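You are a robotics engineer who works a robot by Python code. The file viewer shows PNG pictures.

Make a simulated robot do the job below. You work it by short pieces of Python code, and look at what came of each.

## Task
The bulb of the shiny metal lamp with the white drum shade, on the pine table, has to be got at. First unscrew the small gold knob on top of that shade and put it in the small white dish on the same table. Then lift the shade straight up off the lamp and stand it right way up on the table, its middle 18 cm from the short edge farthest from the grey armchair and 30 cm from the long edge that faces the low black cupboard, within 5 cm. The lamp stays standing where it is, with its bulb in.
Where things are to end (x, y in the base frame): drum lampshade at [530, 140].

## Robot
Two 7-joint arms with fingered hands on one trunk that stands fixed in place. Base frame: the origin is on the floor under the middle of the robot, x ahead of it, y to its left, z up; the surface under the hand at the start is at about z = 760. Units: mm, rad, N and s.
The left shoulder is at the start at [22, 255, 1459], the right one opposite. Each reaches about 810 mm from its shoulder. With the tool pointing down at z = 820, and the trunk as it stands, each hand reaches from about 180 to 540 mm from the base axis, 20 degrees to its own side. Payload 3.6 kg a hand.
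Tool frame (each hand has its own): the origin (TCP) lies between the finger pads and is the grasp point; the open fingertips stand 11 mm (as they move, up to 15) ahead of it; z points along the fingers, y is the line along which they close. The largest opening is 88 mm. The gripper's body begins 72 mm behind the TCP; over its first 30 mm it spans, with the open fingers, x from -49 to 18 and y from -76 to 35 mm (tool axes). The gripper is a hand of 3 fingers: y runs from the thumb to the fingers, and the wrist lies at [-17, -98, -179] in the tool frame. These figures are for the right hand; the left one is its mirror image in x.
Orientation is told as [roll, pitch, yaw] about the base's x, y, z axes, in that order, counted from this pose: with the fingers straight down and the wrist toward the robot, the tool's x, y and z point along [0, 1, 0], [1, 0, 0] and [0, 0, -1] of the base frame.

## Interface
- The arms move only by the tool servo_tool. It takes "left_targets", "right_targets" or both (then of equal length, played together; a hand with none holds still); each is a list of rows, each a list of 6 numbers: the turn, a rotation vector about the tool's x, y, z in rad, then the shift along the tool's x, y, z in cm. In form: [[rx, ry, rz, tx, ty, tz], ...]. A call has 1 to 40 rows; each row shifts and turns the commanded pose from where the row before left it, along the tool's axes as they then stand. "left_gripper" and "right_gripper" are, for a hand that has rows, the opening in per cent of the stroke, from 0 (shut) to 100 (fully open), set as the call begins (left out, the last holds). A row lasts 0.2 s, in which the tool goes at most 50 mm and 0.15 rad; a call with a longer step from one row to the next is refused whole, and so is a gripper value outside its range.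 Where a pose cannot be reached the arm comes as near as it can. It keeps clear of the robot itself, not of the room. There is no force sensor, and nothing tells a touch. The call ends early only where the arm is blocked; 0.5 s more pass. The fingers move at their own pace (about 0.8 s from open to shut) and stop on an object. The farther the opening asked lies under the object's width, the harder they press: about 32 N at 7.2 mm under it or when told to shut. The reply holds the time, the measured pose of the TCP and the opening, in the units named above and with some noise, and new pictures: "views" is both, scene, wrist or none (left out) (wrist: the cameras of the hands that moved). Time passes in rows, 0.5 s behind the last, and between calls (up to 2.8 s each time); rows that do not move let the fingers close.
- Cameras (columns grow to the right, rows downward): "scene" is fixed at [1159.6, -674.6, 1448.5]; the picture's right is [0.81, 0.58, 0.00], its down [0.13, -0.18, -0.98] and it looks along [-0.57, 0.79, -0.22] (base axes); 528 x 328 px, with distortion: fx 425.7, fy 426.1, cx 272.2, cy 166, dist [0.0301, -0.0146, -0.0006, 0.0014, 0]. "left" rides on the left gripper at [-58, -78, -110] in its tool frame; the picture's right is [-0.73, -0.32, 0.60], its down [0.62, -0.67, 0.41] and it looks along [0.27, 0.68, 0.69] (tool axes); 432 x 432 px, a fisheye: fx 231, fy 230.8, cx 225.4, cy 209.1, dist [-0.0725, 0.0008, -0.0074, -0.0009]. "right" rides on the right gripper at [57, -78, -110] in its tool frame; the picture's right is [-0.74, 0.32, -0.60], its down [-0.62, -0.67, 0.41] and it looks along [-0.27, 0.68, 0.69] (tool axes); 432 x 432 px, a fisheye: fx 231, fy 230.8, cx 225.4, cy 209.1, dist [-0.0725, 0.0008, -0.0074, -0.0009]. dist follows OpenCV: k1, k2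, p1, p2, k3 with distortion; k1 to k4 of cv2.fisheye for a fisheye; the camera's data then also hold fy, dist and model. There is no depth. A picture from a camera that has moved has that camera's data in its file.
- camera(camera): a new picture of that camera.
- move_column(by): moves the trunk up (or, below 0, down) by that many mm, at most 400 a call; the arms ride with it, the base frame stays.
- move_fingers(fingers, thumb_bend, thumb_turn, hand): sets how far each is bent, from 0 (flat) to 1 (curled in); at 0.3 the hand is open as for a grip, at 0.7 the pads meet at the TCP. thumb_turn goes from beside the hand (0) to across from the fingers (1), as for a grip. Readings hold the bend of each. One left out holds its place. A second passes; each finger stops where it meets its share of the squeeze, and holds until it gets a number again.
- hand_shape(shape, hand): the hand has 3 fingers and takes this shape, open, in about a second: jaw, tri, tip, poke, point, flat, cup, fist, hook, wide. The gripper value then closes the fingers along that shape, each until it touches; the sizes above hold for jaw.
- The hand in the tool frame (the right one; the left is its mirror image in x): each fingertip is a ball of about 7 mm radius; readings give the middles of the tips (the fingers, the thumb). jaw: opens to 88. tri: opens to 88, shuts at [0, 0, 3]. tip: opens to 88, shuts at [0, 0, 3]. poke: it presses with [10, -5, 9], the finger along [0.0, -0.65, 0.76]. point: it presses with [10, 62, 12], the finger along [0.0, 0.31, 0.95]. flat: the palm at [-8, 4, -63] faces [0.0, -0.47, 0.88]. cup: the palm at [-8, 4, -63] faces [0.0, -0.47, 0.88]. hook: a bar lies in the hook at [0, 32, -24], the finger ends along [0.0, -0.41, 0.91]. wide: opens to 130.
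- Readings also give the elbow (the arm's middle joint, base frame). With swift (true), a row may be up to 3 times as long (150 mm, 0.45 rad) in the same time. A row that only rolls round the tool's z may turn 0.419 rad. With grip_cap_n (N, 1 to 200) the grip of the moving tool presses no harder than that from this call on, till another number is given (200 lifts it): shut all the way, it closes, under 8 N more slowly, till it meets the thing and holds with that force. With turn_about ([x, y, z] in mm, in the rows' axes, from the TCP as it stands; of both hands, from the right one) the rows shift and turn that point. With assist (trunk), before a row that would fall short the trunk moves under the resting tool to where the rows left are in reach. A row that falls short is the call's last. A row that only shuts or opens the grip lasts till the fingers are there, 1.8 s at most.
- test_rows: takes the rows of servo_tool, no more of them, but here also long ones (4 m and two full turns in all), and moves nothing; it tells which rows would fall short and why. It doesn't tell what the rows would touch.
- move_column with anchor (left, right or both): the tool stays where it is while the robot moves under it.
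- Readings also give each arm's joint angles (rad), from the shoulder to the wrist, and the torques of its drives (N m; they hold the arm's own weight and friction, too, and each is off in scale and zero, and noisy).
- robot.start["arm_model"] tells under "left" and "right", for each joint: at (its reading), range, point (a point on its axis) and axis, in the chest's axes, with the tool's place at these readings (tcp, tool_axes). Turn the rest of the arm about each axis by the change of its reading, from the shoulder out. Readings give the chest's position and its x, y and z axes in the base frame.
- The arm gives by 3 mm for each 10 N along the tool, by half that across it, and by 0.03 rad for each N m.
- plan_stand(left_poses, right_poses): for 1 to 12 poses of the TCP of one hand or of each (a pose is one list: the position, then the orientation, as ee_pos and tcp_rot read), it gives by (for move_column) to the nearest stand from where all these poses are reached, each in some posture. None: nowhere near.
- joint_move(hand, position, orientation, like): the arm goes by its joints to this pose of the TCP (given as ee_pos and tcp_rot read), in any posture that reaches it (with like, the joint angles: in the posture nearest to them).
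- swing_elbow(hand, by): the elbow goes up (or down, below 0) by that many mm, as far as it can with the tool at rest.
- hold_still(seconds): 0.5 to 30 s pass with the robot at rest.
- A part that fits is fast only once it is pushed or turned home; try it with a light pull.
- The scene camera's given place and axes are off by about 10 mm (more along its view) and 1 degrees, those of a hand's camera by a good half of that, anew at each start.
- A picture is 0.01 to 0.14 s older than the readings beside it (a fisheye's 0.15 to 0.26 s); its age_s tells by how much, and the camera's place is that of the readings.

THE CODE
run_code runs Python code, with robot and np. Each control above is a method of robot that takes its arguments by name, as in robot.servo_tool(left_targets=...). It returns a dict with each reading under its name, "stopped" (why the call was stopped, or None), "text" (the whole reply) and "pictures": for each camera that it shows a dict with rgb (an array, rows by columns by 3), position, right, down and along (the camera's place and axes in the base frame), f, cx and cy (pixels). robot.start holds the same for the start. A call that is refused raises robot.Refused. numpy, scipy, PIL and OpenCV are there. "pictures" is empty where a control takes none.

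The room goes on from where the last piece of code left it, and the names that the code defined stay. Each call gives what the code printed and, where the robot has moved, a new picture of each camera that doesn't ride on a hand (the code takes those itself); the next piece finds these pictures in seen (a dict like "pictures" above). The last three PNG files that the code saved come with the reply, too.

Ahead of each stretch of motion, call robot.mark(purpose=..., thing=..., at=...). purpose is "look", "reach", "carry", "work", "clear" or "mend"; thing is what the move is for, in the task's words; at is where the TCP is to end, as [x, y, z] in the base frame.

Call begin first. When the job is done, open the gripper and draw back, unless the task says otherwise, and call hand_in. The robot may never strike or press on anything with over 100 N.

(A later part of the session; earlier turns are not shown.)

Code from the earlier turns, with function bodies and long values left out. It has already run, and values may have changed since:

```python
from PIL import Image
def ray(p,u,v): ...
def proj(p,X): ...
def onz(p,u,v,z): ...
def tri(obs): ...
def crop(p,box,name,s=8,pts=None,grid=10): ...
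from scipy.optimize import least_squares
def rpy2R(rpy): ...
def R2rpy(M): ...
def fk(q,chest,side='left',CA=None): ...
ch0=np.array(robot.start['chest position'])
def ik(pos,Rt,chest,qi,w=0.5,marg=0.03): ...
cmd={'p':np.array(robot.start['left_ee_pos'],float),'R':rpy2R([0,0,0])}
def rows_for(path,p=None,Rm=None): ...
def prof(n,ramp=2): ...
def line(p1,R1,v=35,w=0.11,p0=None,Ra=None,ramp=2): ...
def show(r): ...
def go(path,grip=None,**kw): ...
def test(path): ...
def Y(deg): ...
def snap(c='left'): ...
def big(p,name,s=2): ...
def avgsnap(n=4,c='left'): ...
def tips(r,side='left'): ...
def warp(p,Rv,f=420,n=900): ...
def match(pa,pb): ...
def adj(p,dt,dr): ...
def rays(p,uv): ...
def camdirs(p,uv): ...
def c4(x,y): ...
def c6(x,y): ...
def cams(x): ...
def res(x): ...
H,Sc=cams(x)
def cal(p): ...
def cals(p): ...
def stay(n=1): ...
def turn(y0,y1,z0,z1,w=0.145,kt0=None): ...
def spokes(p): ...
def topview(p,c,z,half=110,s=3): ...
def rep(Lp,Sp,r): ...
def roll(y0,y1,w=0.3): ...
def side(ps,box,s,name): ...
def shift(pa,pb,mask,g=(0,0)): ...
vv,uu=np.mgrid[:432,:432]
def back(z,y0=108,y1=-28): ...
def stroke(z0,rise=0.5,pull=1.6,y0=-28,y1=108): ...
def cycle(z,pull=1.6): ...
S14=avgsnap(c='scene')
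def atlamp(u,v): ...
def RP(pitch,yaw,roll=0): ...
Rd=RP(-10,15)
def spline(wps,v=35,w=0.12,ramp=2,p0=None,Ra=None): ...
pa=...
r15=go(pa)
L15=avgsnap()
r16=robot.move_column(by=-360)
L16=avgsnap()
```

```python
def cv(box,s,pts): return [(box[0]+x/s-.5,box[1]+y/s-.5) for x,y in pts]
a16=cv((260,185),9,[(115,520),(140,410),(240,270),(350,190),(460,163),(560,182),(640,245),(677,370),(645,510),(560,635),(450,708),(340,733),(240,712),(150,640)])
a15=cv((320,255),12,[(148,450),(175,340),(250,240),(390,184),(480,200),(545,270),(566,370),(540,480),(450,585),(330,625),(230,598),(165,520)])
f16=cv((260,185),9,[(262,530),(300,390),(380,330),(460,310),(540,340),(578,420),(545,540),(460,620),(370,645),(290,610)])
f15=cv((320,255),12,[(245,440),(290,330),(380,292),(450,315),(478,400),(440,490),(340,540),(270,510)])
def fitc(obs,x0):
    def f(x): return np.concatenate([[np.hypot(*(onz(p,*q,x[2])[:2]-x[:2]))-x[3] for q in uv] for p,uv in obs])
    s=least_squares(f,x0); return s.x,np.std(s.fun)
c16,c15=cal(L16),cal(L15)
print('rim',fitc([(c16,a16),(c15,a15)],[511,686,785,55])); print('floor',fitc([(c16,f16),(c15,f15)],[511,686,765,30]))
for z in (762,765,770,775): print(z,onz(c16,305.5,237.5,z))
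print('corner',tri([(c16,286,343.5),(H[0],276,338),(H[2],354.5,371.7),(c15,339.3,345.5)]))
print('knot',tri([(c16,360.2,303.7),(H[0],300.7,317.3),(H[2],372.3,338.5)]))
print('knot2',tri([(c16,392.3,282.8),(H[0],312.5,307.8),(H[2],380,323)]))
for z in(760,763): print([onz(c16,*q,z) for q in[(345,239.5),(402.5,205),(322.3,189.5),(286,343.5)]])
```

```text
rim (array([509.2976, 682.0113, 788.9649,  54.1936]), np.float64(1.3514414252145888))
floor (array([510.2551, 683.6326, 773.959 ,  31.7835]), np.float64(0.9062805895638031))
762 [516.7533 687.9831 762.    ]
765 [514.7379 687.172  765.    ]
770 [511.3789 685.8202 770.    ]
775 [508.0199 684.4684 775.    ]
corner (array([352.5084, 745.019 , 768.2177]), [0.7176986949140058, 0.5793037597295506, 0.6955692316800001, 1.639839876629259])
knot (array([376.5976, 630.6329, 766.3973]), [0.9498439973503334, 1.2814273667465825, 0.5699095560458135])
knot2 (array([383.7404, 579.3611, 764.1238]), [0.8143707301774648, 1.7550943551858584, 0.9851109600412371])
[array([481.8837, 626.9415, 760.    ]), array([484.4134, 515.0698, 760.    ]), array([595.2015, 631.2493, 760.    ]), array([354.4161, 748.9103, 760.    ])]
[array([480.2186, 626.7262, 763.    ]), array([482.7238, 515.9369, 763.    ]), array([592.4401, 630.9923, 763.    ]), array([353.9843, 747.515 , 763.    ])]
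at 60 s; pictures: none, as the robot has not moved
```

```python
Rd=RP(-4,8); off=np.array([3,0,0.])
pb=spline([([455,686,895],RP(-7,11)),(np.array([508,685,828])+off,Rd)],v=38)
pc=line(np.array([509,685,796])+off,Rd,p0=pb[-1][0],Ra=Rd)
t=robot.test_rows(left_targets=rows_for(pb+pc))['text']; print(t)
if t.startswith('every'):
    r17=go(pb); L17=avgsnap(); big(L17,'a.png')
```

```text
every row is in reach
left fingertips at the last pose, as now bent (base frame): [[520.0, 678.0, 794.0], [517.0, 697.0, 794.0], [492.0, 684.0, 793.0]]
t 62.2 stopped None pos [506.9, 686.4, 829.6] rot [-0.003, -0.07, 0.142] w 9.3 cmd [511. 685. 828.] [ 0.     -0.0698  0.1396]
  q [0.459, 0.979, 0.354, 1.159, 1.04, -1.187, -0.435] tq [6.13, 13.72, 3.6, 3.28, 0.4, 0.7, -0.07] elbow [161.0, 516.8, 947.5] chest [73.6, 1.9, 1100.5] tips [[-9.7, 10.4, 2.5], [10.4, 9.7, 2.6], [-0.1, -17.2, 2.2]]
cam [428.4 618.7 933.9] [0. 0. 0.]
at 62 s; pictures: scene, a.png
```

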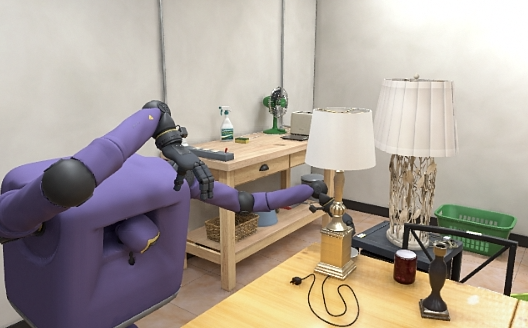

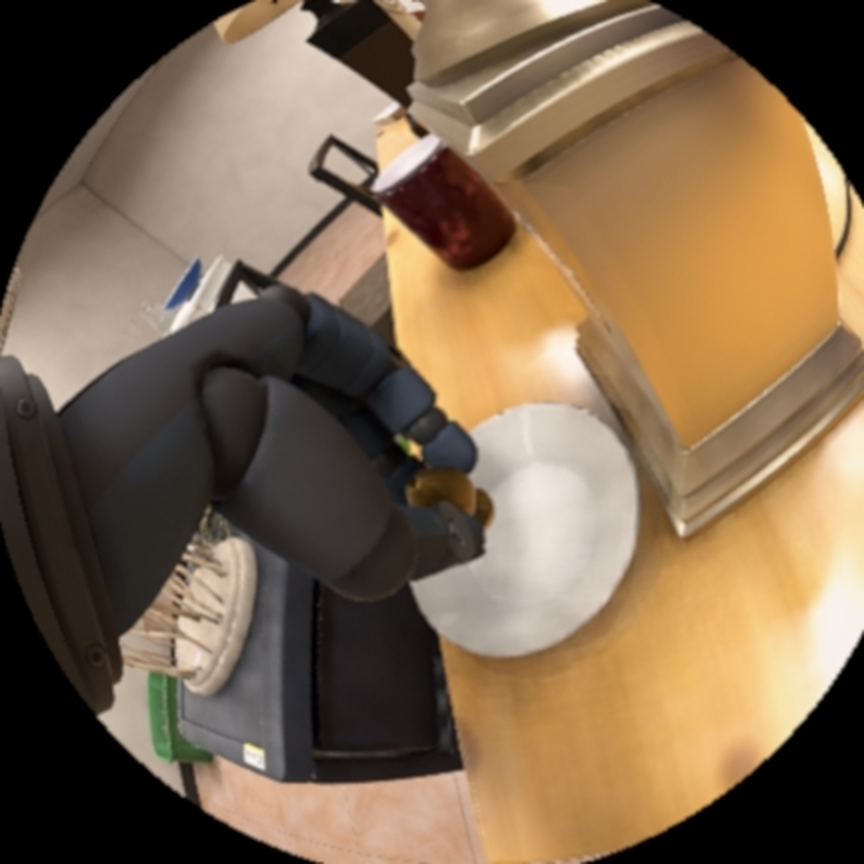

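```python
q=dict(cal(L17)); g=L17['rgb'].astype(float); q['rgb']=np.clip((g-130)*2.2,0,255).astype(np.uint8)
th=np.linspace(0,2*np.pi,30)
def circ(x,y,z,r): return np.stack([x+r*np.cos(th),y+r*np.sin(th),z+0*th],1)
crop(q,(195,190,335,340),'a.png',6)
crop(cal(L17),(195,190,355,340),'b.png',6,pts=np.r_[circ(509.3,682,789,54.2),circ(510.3,683.6,774,31.8),[[481.9,626.9,760]]])
```

```text
at 62 s; pictures: a.png, b.png
```

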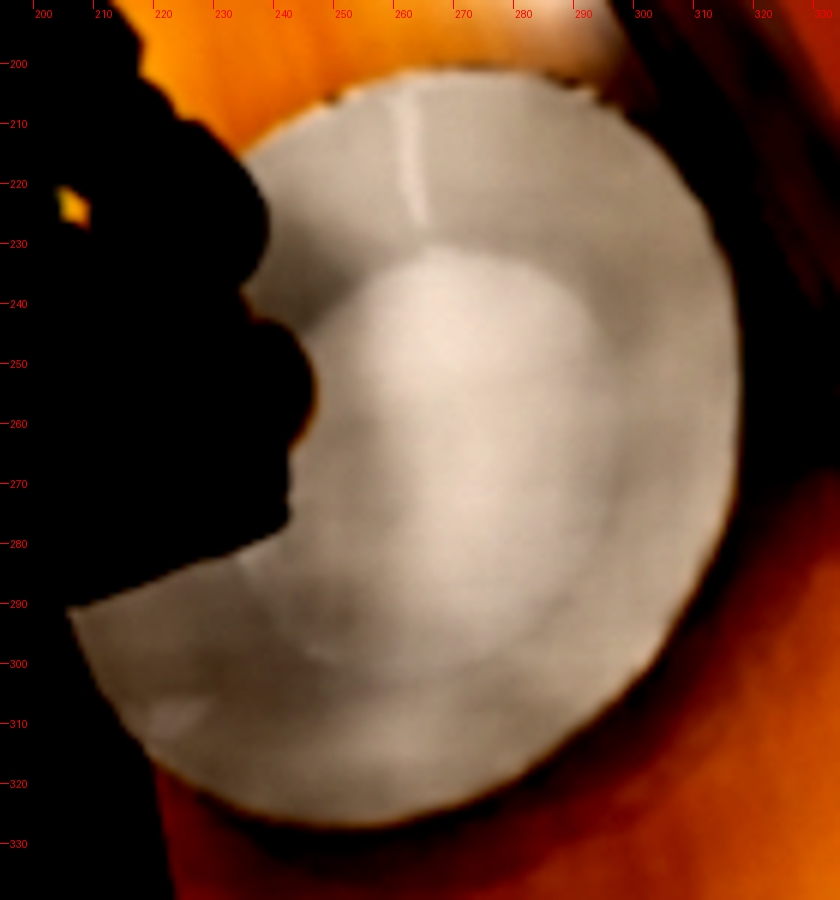

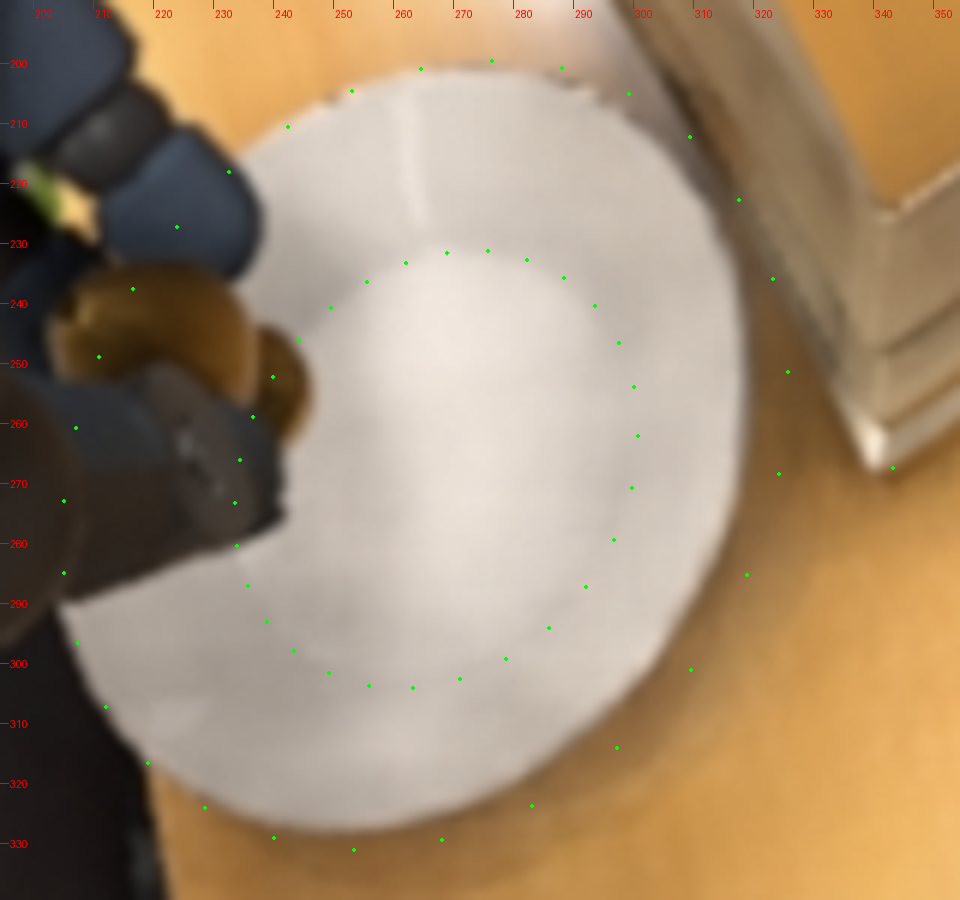

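```python
c17=cal(L17)
a17=cv((195,190),6,[(245,160),(340,95),(470,68),(580,88),(670,160),(730,270),(741,400),(715,550),(640,675),(520,775),(360,826),(250,815),(150,758),(90,670)])
f17=cv((195,190),6,[(320,315),(380,270),(460,246),(540,268),(600,330),(622,420),(600,540),(530,630),(430,672),(330,662),(270,615),(242,560)])
print('rim',fitc([(c16,a16),(c15,a15),(c17,a17)],[511,686,785,55]),fitc([(c16,a16),(c17,a17)],[511,686,785,55])); print('floor',fitc([(c16,f16),(c15,f15),(c17,f17)],[511,686,765,30]),fitc([(c16,f16),(c17,f17)],[511,686,765,30]))
print('lamp corner',tri([(c16,345,239.5),(c17,341,269)]),'knot',tri([(c16,360.2,303.7),(c17,369.5,382)]))
```

```text
rim (array([510.5539, 683.1225, 788.066 ,  53.5819]), np.float64(1.8582272709949959)) (array([513.7523, 685.7849, 783.527 ,  54.2724]), np.float64(1.0452467844973676))
floor (array([511.0461, 683.9375, 773.5321,  31.5323]), np.float64(0.969306842908539)) (array([515.7036, 687.1269, 765.9036,  32.7051]), np.float64(0.602735726292439))
lamp corner (array([481.6275, 627.9708, 760.4742]), [1.0610770621471046, 1.061077062147204]) knot (array([378.4593, 633.5078, 755.0388]), [1.182451860035378, 1.1824518600354563])
at 62 s; pictures: none, as the robot has not moved
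```

```python
r18=go(spline([([514,685,803],Rd),([515,685,793],Rd)],v=10,ramp=3))
L18=avgsnap(); side([L17,L18],(190,200,330,330),5,'a.png')
```

```text
t 63.8 stopped None pos [512.6, 685.4, 791.9] rot [-0.003, -0.07, 0.142] w 9.3 cmd [515. 685. 793.] [-0.     -0.0698  0.1396]
  q [0.475, 0.93, 0.321, 1.084, 1.03, -1.112, -0.49] tq [6.56, 13.07, 3.55, 3.04, 0.28, 0.73, -0.11] elbow [168.8, 507.5, 933.6] chest [73.6, 1.8, 1100.5] tips [[-9.7, 10.4, 2.5], [10.4, 9.7, 2.6], [-0.1, -17.2, 2.2]]
cam [434.4 616.  896.6] [0. 0. 0.]
at 64 s; pictures: scene, a.png
```

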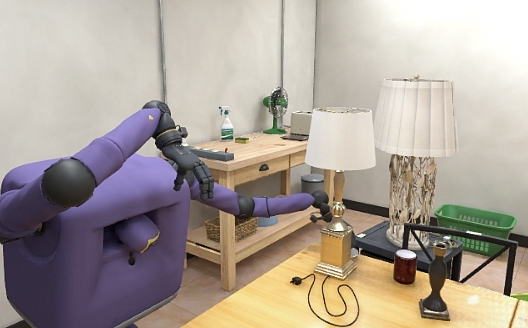

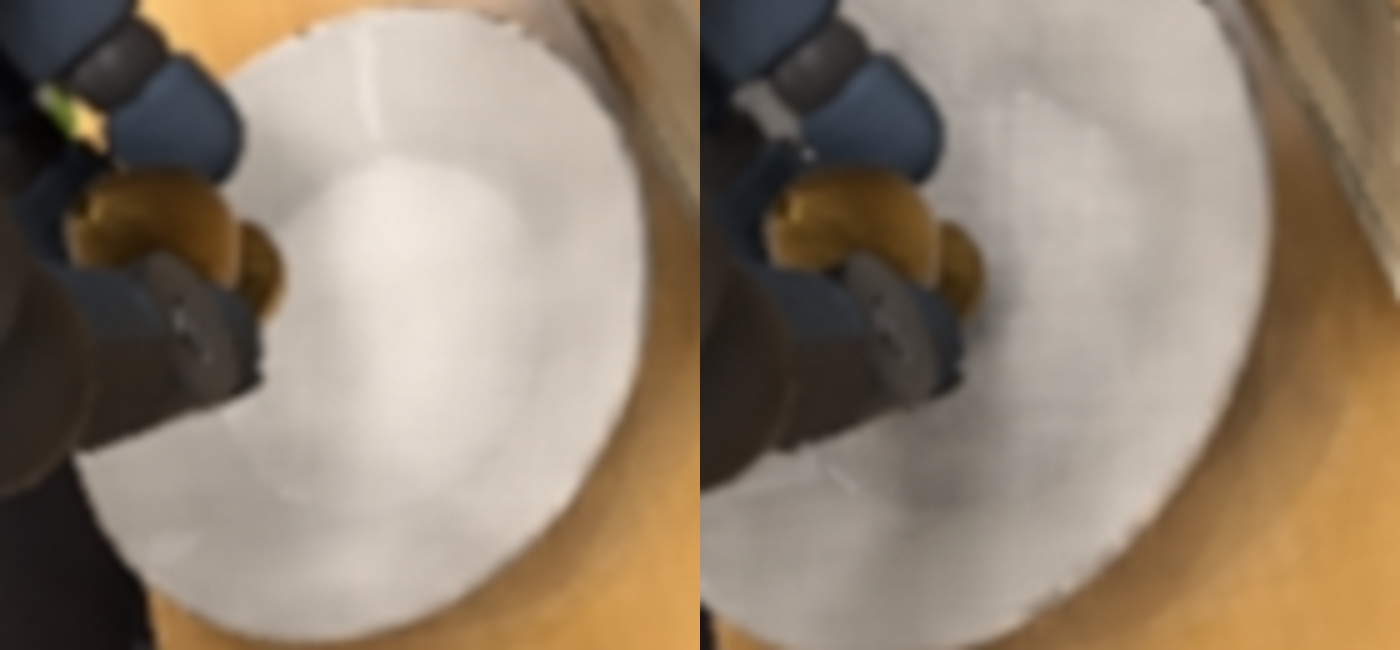

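```python
r19=go(line([515,685,790],Rd,v=1.6))
L19=avgsnap(); side([L18,L19],(190,200,330,330),5,'a.png')
```

```text
t 64.5 stopped None pos [510.9, 686.0, 789.8] rot [-0.003, -0.07, 0.142] w 9.3 cmd [515. 685. 790.] [-0.     -0.0698  0.1396]
  q [0.476, 0.929, 0.319, 1.077, 1.03, -1.107, -0.496] tq [5.16, 12.99, 3.31, 3.68, 0.4, 0.56, -0.01] elbow [168.8, 507.5, 933.6] chest [73.5, 1.7, 1100.5] tips [[-9.7, 10.4, 2.5], [10.4, 9.7, 2.6], [-0.1, -17.2, 2.2]]
cam [434.7 617.2 894.7] [0. 0. 0.]
at 64 s; pictures: scene, a.png
```

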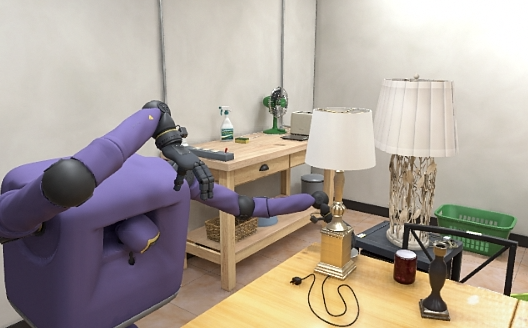

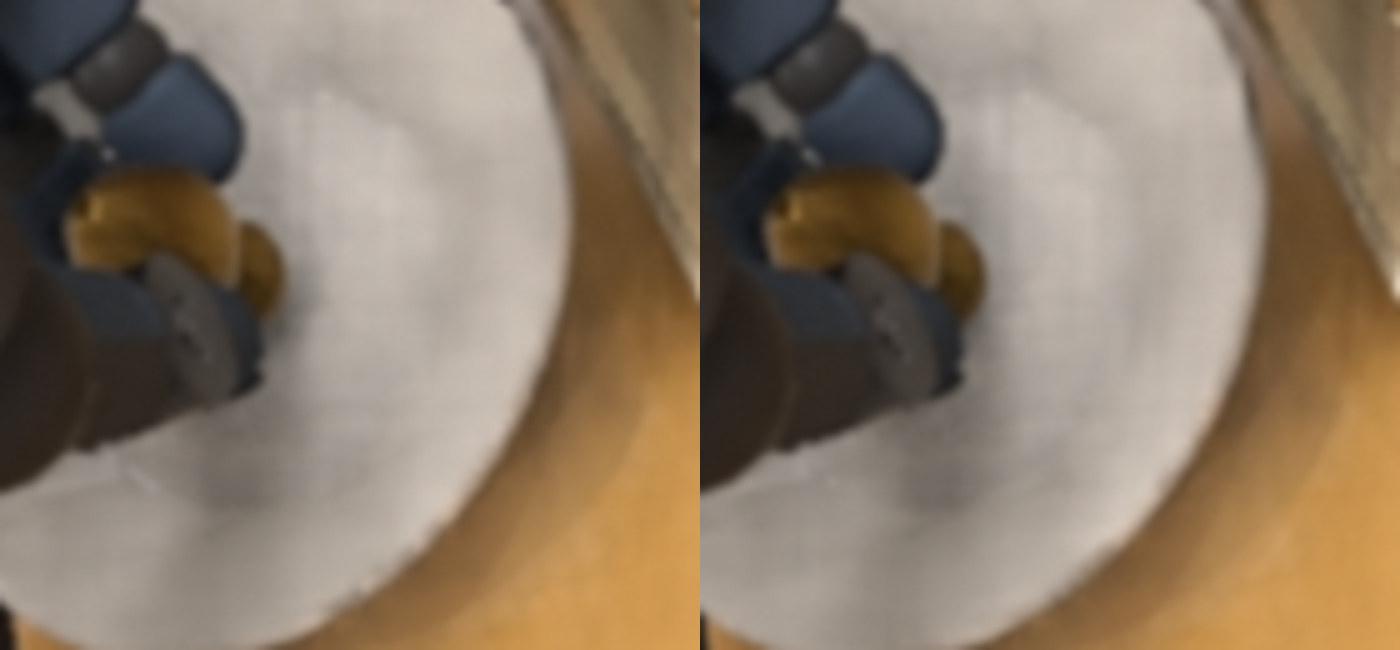

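```python
m=(uu>285)&(uu<350)&(vv>190)&(vv<320)
print(shift(L18,L19,m),'per mm down',proj(cal(L19),[500,640,776])-proj(cal(L19),[500,640,775]))
print('scene cam shift',shift(seen['scene'],seen['scene'],(np.mgrid[:328,:528][1]>312)&(np.mgrid[:328,:528][1]<332)&(np.mgrid[:328,:528][0]>180)&(np.mgrid[:328,:528][0]<220)))
Rt=rpy2R(r19['left_tcp_rot']); T=np.array(r19['left_ee_pos'])
pts=np.concatenate([T+circ(0,-1,z,8)@Rt.T for z in(22,28)])
crop(cal(L19),(195,220,275,290),'a.png',12,pts=pts,grid=5)
print('knob foot z in the scene picture',atlamp(341.8,112.0),atlamp(341.8,111.5),atlamp(342,100.2))
crop(S14,(325,90,360,120),'b.png',20,grid=5)
```

```text
[-0.8798 -0.4452] per mm down [[-0.6111 -0.5956]]
scene cam shift [-0. -0.]
knob foot z in the scene picture [ 536.4391  573.2188 1309.5478] [ 536.3767  573.1877 1311.1338] [ 535.528   572.7644 1346.7601]
at 64 s; pictures: a.png, b.png
```

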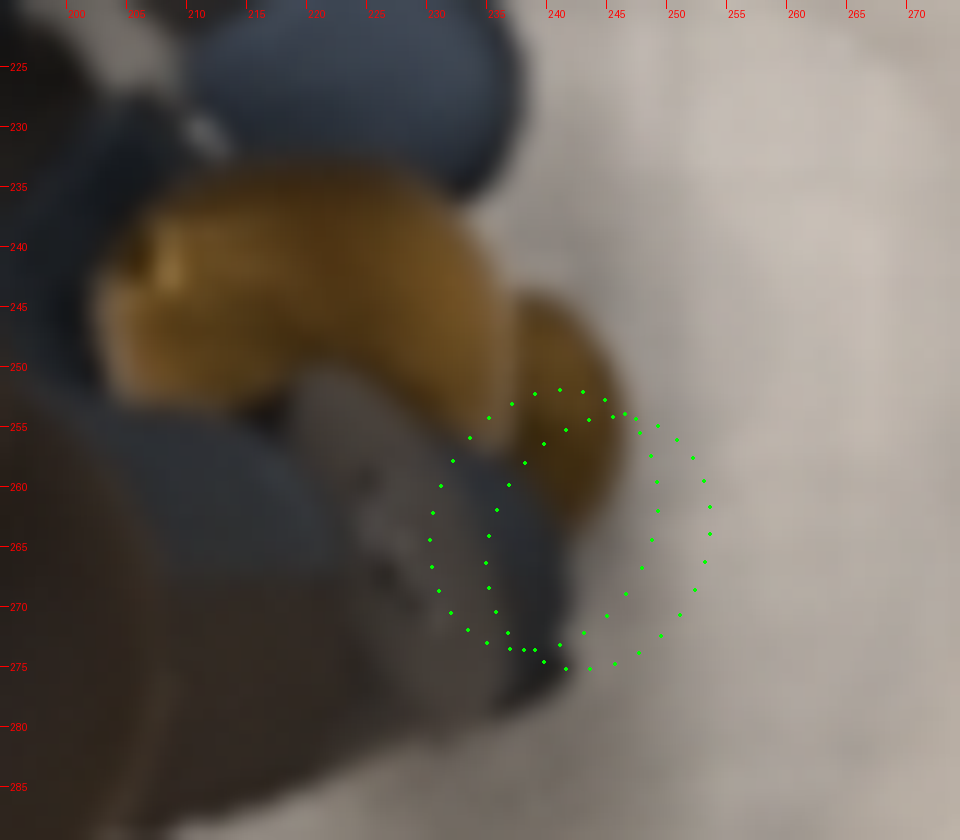

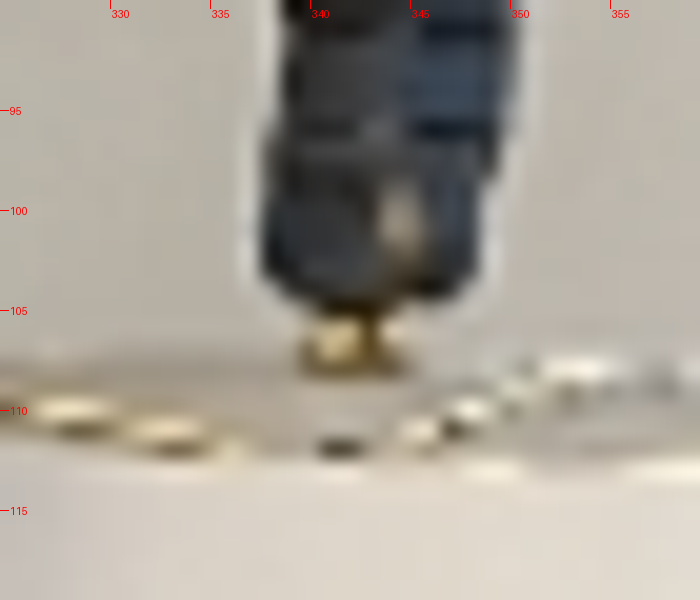

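```python
r20=go(line([515,685,787.5],Rd,v=1.3))
L20=avgsnap(); side([L19,L20],(190,200,330,330),5,'a.png'); print(shift(L19,L20,m))
```

```text
t 65.3 stopped None pos [510.6, 686.0, 789.5] rot [0.0, -0.073, 0.141] w 9.3 cmd [515.  685.  787.5] [-0.     -0.0698  0.1396]
  q [0.475, 0.929, 0.321, 1.077, 1.03, -1.105, -0.497] tq [5.0, 11.7, 2.65, 2.26, 0.09, 0.23, -0.09] elbow [170.2, 510.7, 935.2] chest [73.4, 1.5, 1100.5] tips [[-9.7, 10.4, 2.5], [10.4, 9.7, 2.6], [-0.1, -15.3, 1.4]]
cam [434.2 617.1 894.2] [0. 0. 0.]
[-0.0296 -0.7502]
at 65 s; pictures: scene, a.png
```

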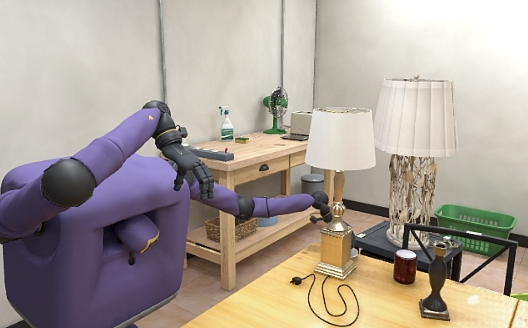

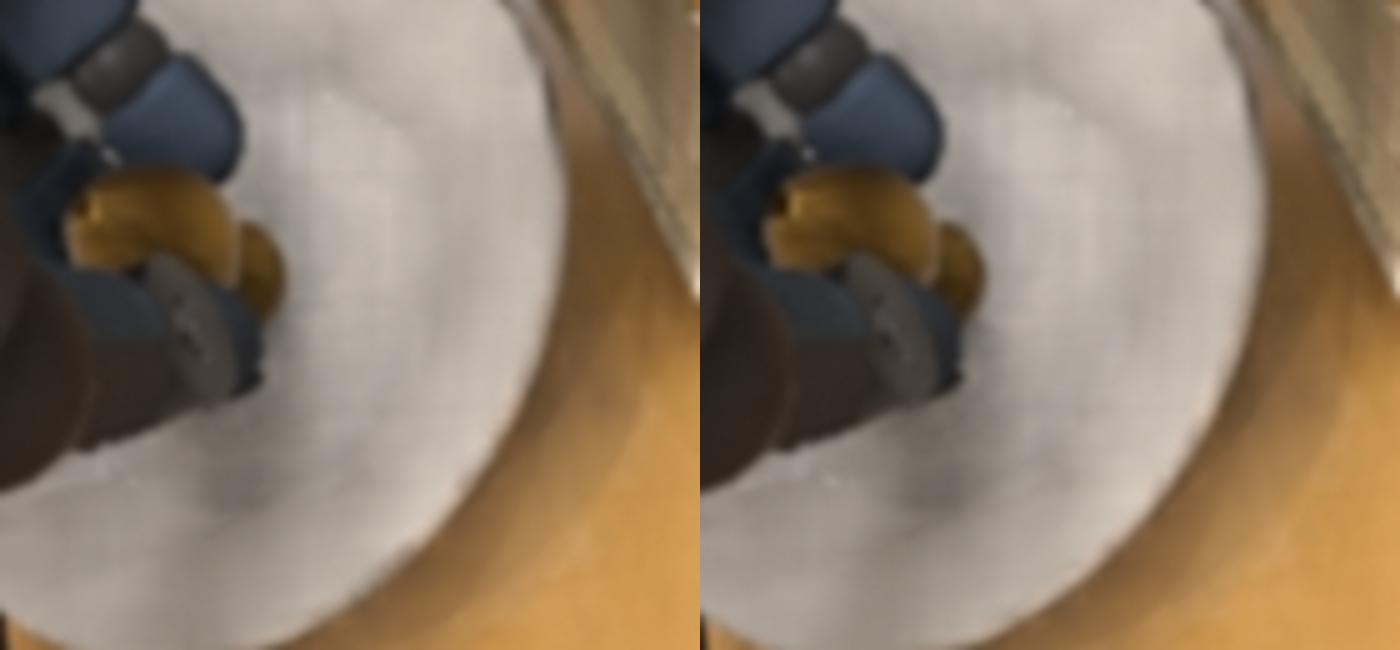

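```python
robot.mark(purpose='clear',thing='small gold knob',at=[388,690,1010])
p0=cmd['p']+[0,0,2]
path=[(p0,Rd)]*3+spline([(p0+[-2,0,42],Rd),([465,687,895],RP(-4,11)),([388,690,1010],RP(-2,15))],v=40,p0=p0,Ra=Rd)
r21=go(path,grip=50)
L21=avgsnap(); big(L21,'a.png')
```

```text
t 68.1 stopped None pos [382.9, 690.8, 1011.2] rot [0.0, -0.036, 0.26] w 44.4 cmd [ 388.  690. 1010.] [ 0.     -0.0349  0.2618]
  q [0.176, 1.157, 0.955, 1.541, 1.082, -1.723, -0.199] tq [3.12, 14.92, 3.57, 1.72, 0.27, 0.7, -0.08] elbow [102.4, 551.9, 991.4] chest [73.5, 2.3, 1097.5] tips [[-10.3, 29.0, 2.7], [9.6, 28.3, 2.8], [0.1, -30.5, 2.2]]
cam [ 317.6  615.1 1118.4] [0. 0. 0.]
at 68 s; pictures: scene, a.png
```

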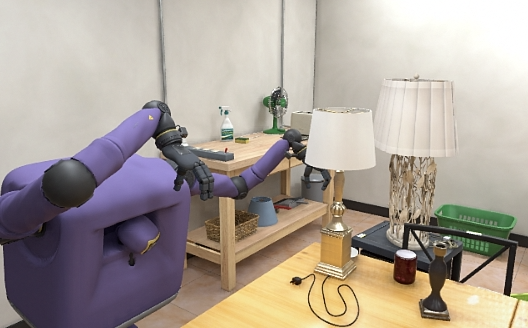

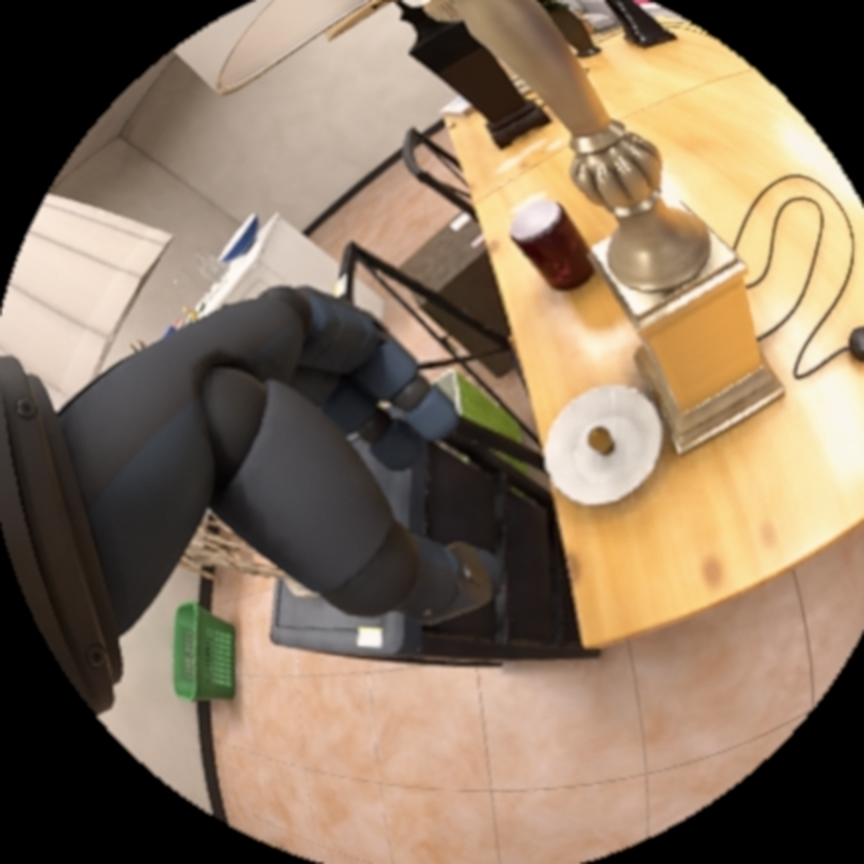

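```python
print('cord',[onz(H[0],*q,763).round() for q in[(329,193),(338,198),(343,215),(340,232),(345,258)]])
for dz in(0,-40,-80):
    q=np.array(r15['left_joint angles'])
    for p,y in(([536,573,1311],45),([536,573,1420],45),([536,573,1515],45),([533,330,1450],25),([530,140,1000],0),([530,140,928],0)):
        q,e=ik(np.array(p,float),Y(y),ch0+[0,0,dz],q); f=fk(q,ch0+[0,0,dz]); print(dz,p,round(e,1),q.round(2),f[2][3].round(),f[2][5].round())
print(robot.plan_stand(left_poses=[[536,573,1311,0,0,.785],[536,573,1520,0,0,.785],[530,140,925,0,0,0]])['text'])
```

```text
cord [array([713., 293., 763.]), array([669., 279., 763.]), array([601., 308., 763.]), array([556., 356., 763.]), array([466., 395., 763.])]
0 [536, 573, 1311] 0.0 [ 0.88  0.73 -0.04  1.34  0.26 -1.68  0.48] [ 219.  461. 1331.] [ 455.  516. 1490.]
0 [536, 573, 1420] 0.0 [ 1.2   0.72 -0.13  1.23  0.22 -1.84  0.39] [ 253.  459. 1400.] [ 455.  516. 1599.]
0 [536, 573, 1515] 0.0 [ 1.56  0.67 -0.24  0.98  0.14 -1.88  0.29] [ 272.  443. 1482.] [ 455.  516. 1694.]
0 [533, 330, 1450] 0.0 [ 1.42  0.72 -0.74  1.64  0.8  -1.98  0.9 ] [ 270.  446. 1441.] [ 437.  304. 1629.]
0 [530, 140, 1000] 0.0 [ 0.73  0.4  -1.15  1.34  0.27 -1.02  1.04] [ 228.  351. 1243.] [ 432.  157. 1179.]
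0 [530, 140, 928] 0.0 [ 0.68  0.29 -1.18  1.04  0.19 -0.8   1.06] [ 223.  317. 1227.] [ 432.  157. 1107.]
-40 [536, 573, 1311] 0.0 [ 0.99  0.73 -0.07  1.32  0.25 -1.75  0.45] [ 232.  462. 1314.] [ 455.  516. 1490.]
-40 [536, 573, 1420] 0.0 [ 1.34  0.71 -0.18  1.14  0.19 -1.87  0.35] [ 262.  454. 1392.] [ 455.  516. 1599.]
-40 [536, 573, 1515] 0.0 [ 1.73  0.63 -0.3   0.8   0.09 -1.85  0.25] [ 273.  431. 1486.] [ 455.  516. 1694.]
-40 [533, 330, 1450] 0.0 [ 1.58  0.72 -0.85  1.56  0.89 -1.98  0.89] [ 271.  445. 1439.] [ 437.  304. 1629.]
-40 [530, 140, 1000] 0.0 [ 0.83  0.46 -1.24  1.46  0.36 -1.11  1.09] [ 242.  370. 1228.] [ 432.  157. 1179.]
-40 [530, 140, 928] 0.0 [ 0.76  0.37 -1.27  1.22  0.27 -0.91  1.12] [ 234.  343. 1206.] [ 432.  157. 1107.]
-80 [536, 573, 1311] 0.0 [ 1.11  0.73 -0.1   1.27  0.24 -1.8   0.42] [ 244.  461. 1299.] [ 455.  516. 1490.]
-80 [536, 573, 1420] 0.0 [ 1.49  0.68 -0.22  1.03  0.15 -1.88  0.31] [ 270.  446. 1387.] [ 455.  516. 1599.]
-80 [536, 573, 1515] 0.0 [ 1.95  0.55 -0.36  0.51  0.03 -1.76  0.21] [ 264.  410. 1504.] [ 455.  516. 1694.]
-80 [533, 330, 1450] 0.0 [ 1.73  0.7  -0.94  1.46  0.95 -1.98  0.87] [ 270.  438. 1434.] [ 437.  304. 1629.]
-80 [530, 140, 1000] 0.0 [ 0.94  0.51 -1.3   1.56  0.44 -1.18  1.13] [ 256.  383. 1215.] [ 432.  157. 1179.]
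-80 [530, 140, 928] 0.0 [ 0.85  0.44 -1.34  1.37  0.35 -1.01  1.16] [ 246.  363. 1188.] [ 432.  157. 1107.]
by: None
at 68 s; pictures: scene
```

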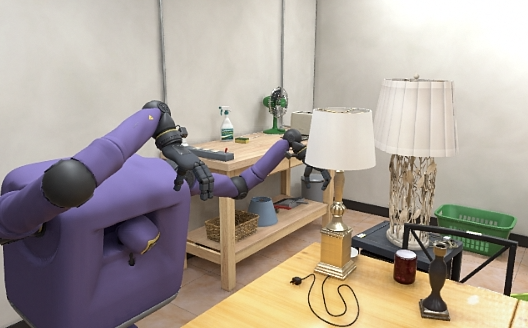

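```python
for ps in ([[536,573,1311,0,0,.785]],[[536,573,1515,0,0,.785]],[[536,573,1311,0,0,.785],[536,573,1512,0,0,.785]],[[530,140,925,0,0,0]],[[530,140,925,0,0,-.4]],[[530,140,925,0,0,-.8]],[[530,140,925,0,0,.4]],[[536,573,1311,0,0,.785],[536,573,1512,0,0,.785],[530,140,925,0,0,-.5]]):
    print(ps,robot.plan_stand(left_poses=ps)['text'])
```

```text
[[536, 573, 1311, 0, 0, 0.785]] by: 300.0
[[536, 573, 1515, 0, 0, 0.785]] by: 500.0
[[536, 573, 1311, 0, 0, 0.785], [536, 573, 1512, 0, 0, 0.785]] by: 500.0
[[530, 140, 925, 0, 0, 0]] by: 0.0
[[530, 140, 925, 0, 0, -0.4]] by: 0.0
[[530, 140, 925, 0, 0, -0.8]] by: 0.0
[[530, 140, 925, 0, 0, 0.4]] by: 0.0
[[536, 573, 1311, 0, 0, 0.785], [536, 573, 1512, 0, 0, 0.785], [530, 140, 925, 0, 0, -0.5]] by: None
at 68 s; pictures: scene
```

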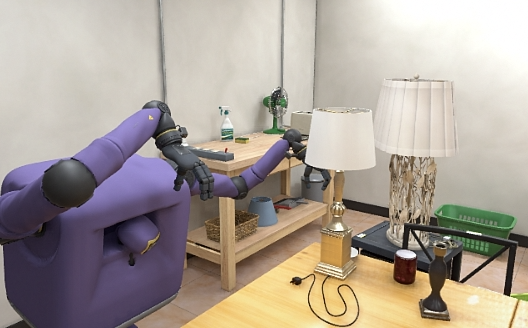

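```python
robot.mark(purpose='reach',thing='drum lampshade',at=[536,573,1312])
r22=robot.move_column(by=360); cmd['p']=cmd['p']+[0,0,360]; show(r22); print(r22['right_ee_pos'],r22['trunk travel left (down, up)'])
L22=avgsnap(); S22=avgsnap(c='scene')
Image.fromarray(topview(cal(L22),(536,573),1310,s=4)).save('a.png')
pa=spline([([470,628,1368],Y(32)),([539,573,1345],Y(45))])
pb=line([539,573,1311],Y(45),p0=pa[-1][0],Ra=Y(45))
pc=line([539,573,1515],Y(45),p0=pb[-1][0],Ra=Y(45),v=45)
pd=spline([([537,400,1500],Y(30)),([533,250,1330],Y(15)),([533,150,1050],Y(0)),([533,140,928],Y(0))],p0=pc[-1][0],Ra=Y(45),v=48)
print(len(pa),len(pb),len(pc),len(pd)); test(pa+pb+pc+pd)
```

```text
t 73.2 stopped None pos [386.5, 691.2, 1368.3] rot [0.0, -0.036, 0.26] w 44.4 cmd [ 388.  690. 1370.] [ 0.     -0.0349  0.2618]
  q [0.38, 1.194, 0.494, 1.368, 1.026, -1.606, -0.176] tq [5.55, 14.03, 3.26, 2.61, 0.32, 0.61, 0.01] elbow [85.0, 547.0, 1372.1] chest [4.6, 3.1, 1459.3] tips [[-10.3, 29.0, 2.7], [9.6, 28.3, 2.8], [0.1, -30.5, 2.2]]
[413.9, 29.7, 1513.1] [-600.0, 157.0]
cam [ 320.4  616.3 1476.3] [0. 0. 0.]
cam [1159.6 -674.6 1448.5] [0. 0. 0.]
8 1 7 20
every row is in reach
left fingertips at the last pose, as now bent (base frame): [[558.0, 131.0, 926.0], [558.0, 151.0, 926.0], [499.0, 141.0, 927.0]]
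at 73 s; pictures: scene, a.png
```

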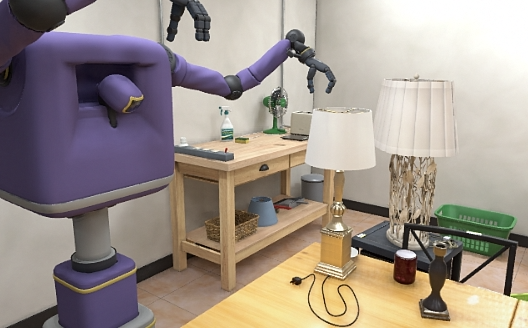

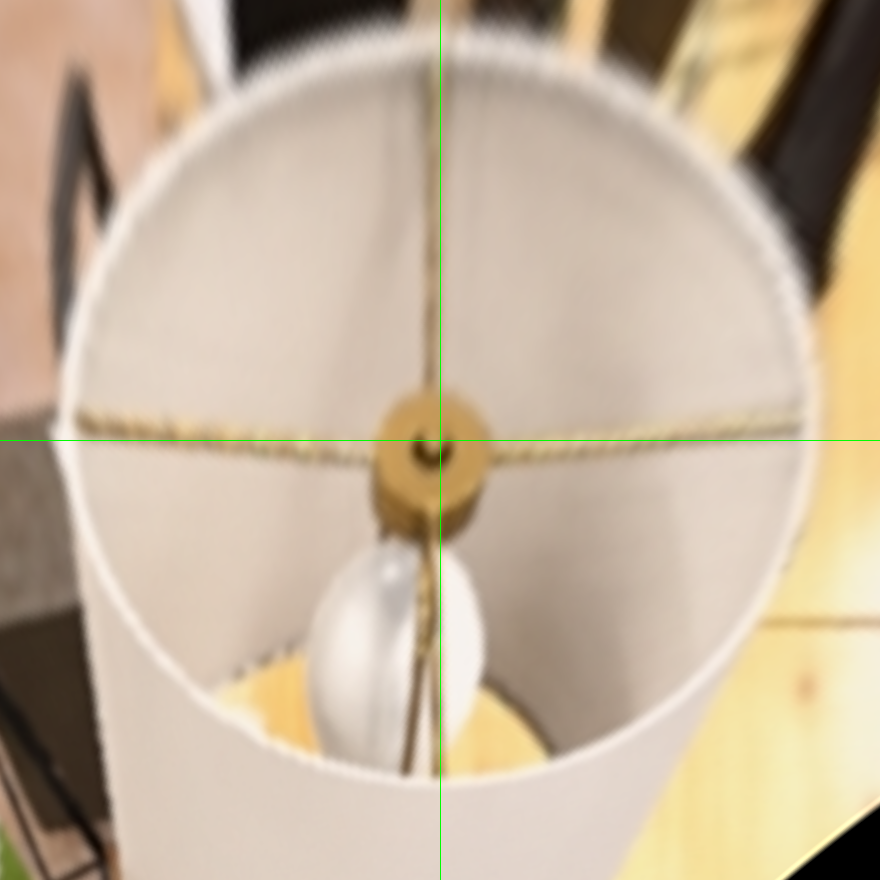

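```python
pa=spline([([470,628,1366],Y(32)),([538,574,1340],Y(45))])
r23=go(pa)
L23=avgsnap(); S23=avgsnap(c='scene')
crop(cal(L23),(185,190,305,310),'a.png',8,pts=np.r_[tips(r23),circ(536,574,1309,15)])
Image.fromarray(topview(cal(L23),(536,574),1309,half=45,s=10)).save('b.png')
crop(cal(L22),(290,125,350,185),'c.png',14,grid=5)
```

```text
t 75.2 stopped None pos [535.2, 574.2, 1339.5] rot [-0.003, 0.005, 0.788] w 44.4 cmd [ 538.  574. 1340.] [0.     0.     0.7854]
  q [0.979, 0.887, -0.271, 1.349, 0.473, -1.693, 0.614] tq [9.83, 6.34, 3.84, 3.1, -0.04, 0.69, -0.08] elbow [208.0, 490.5, 1365.1] chest [5.7, 1.8, 1458.9] tips [[-10.3, 29.0, 2.7], [9.6, 28.3, 2.8], [0.1, -30.5, 2.2]]
cam [ 521.2  479.3 1450.7] [0. 0. 0.]
cam [1159.6 -674.6 1448.5] [0. 0. 0.]
at 75 s; pictures: scene, a.png, b.png, c.png
```

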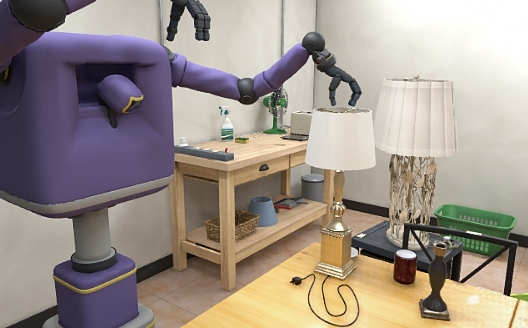

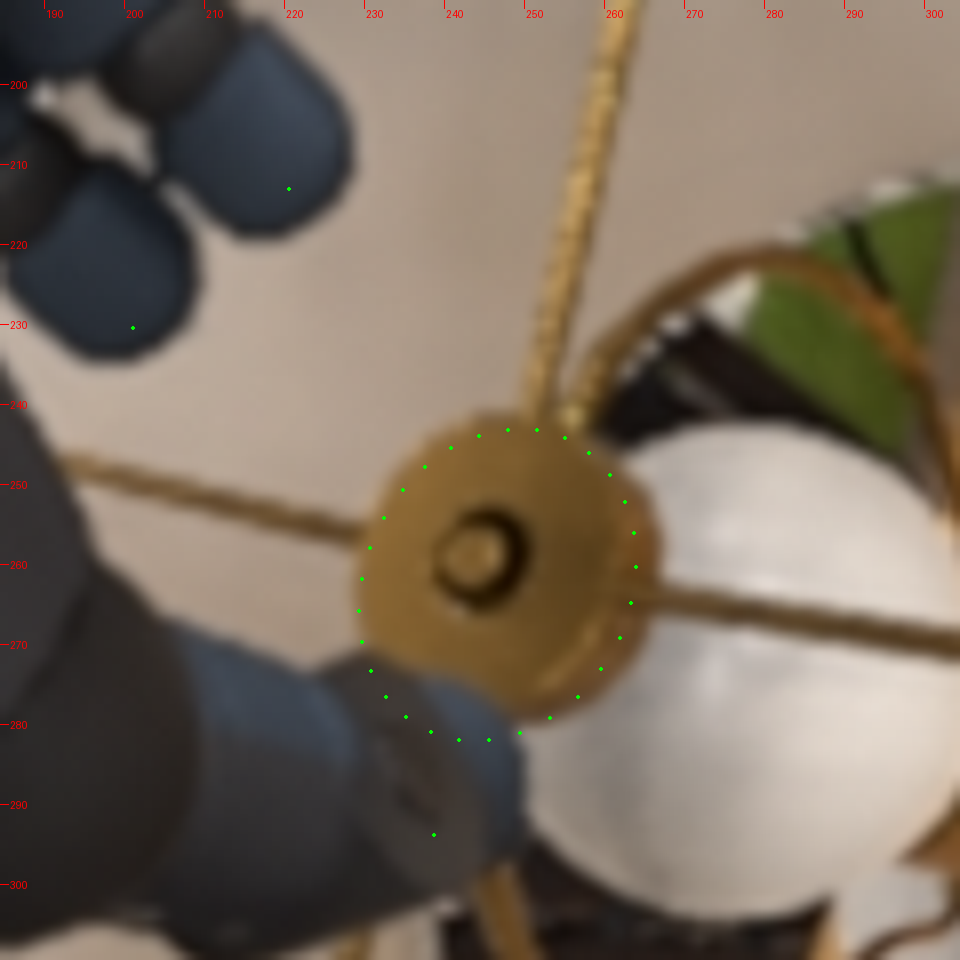

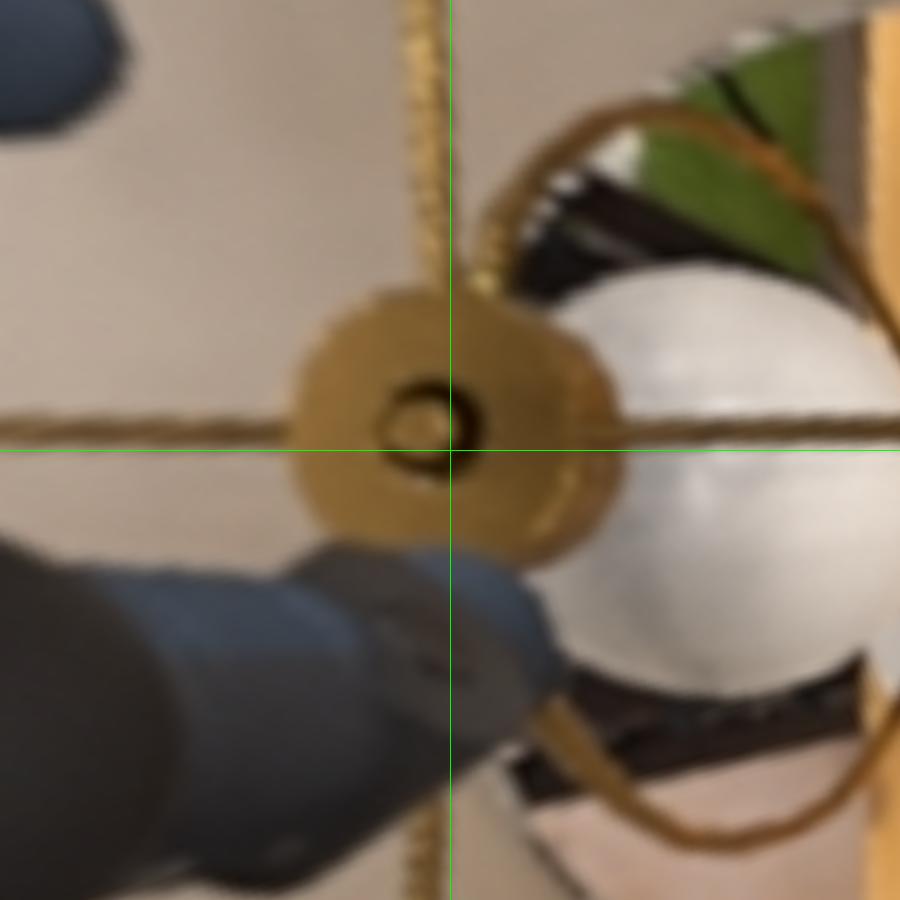

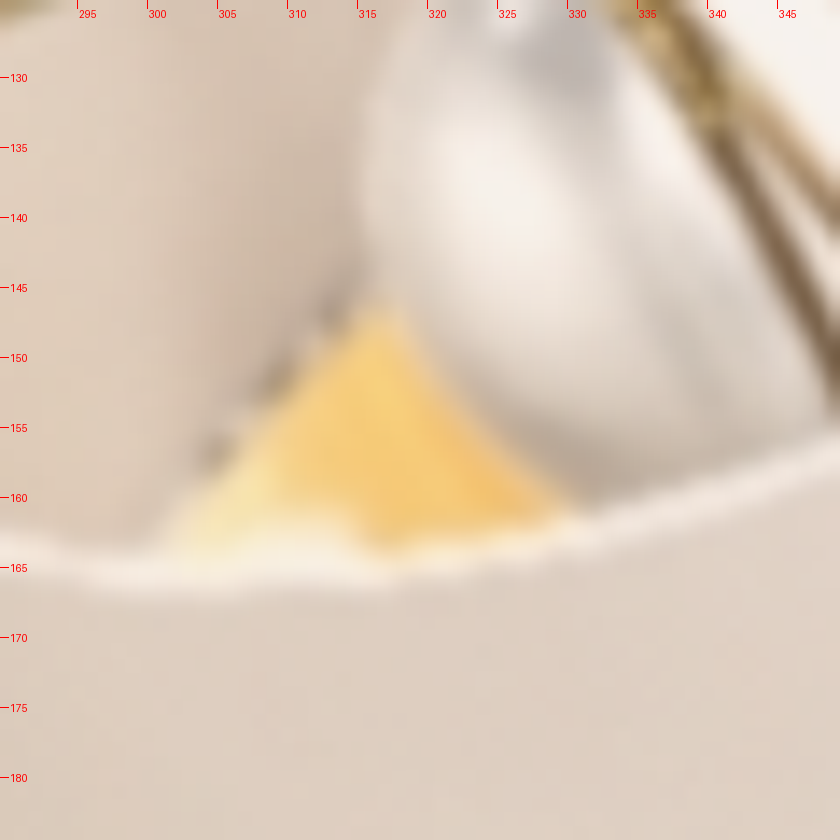

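```python
r24=go(line([538.3,574.3,1310.5],Y(45),v=10))
L24=avgsnap(); S24=avgsnap(c='scene')
crop(cal(L24),(175,190,295,310),'a.png',8,pts=np.r_[tips(r24),circ(536.5,574.3,1309.5,14)])
crop(cals(S24),(310,70,380,125),'b.png',12,grid=5,pts=tips(r24))
```

```text
t 76.4 stopped None pos [534.1, 575.0, 1311.6] rot [-0.001, 0.007, 0.785] w 44.4 cmd [ 538.3  574.3 1310.5] [0.     0.     0.7854]
  q [0.892, 0.89, -0.25, 1.365, 0.476, -1.637, 0.639] tq [9.96, 6.83, 4.05, 2.98, -0.14, 0.68, -0.02] elbow [195.5, 491.3, 1354.9] chest [5.7, 1.9, 1458.9] tips [[-10.3, 29.0, 2.7], [9.6, 28.3, 2.8], [0.1, -30.5, 2.2]]
cam [ 519.9  480.6 1422.2] [0. 0. 0.]
cam [1159.6 -674.6 1448.5] [0. 0. 0.]
at 76 s; pictures: scene, a.png, b.png
```

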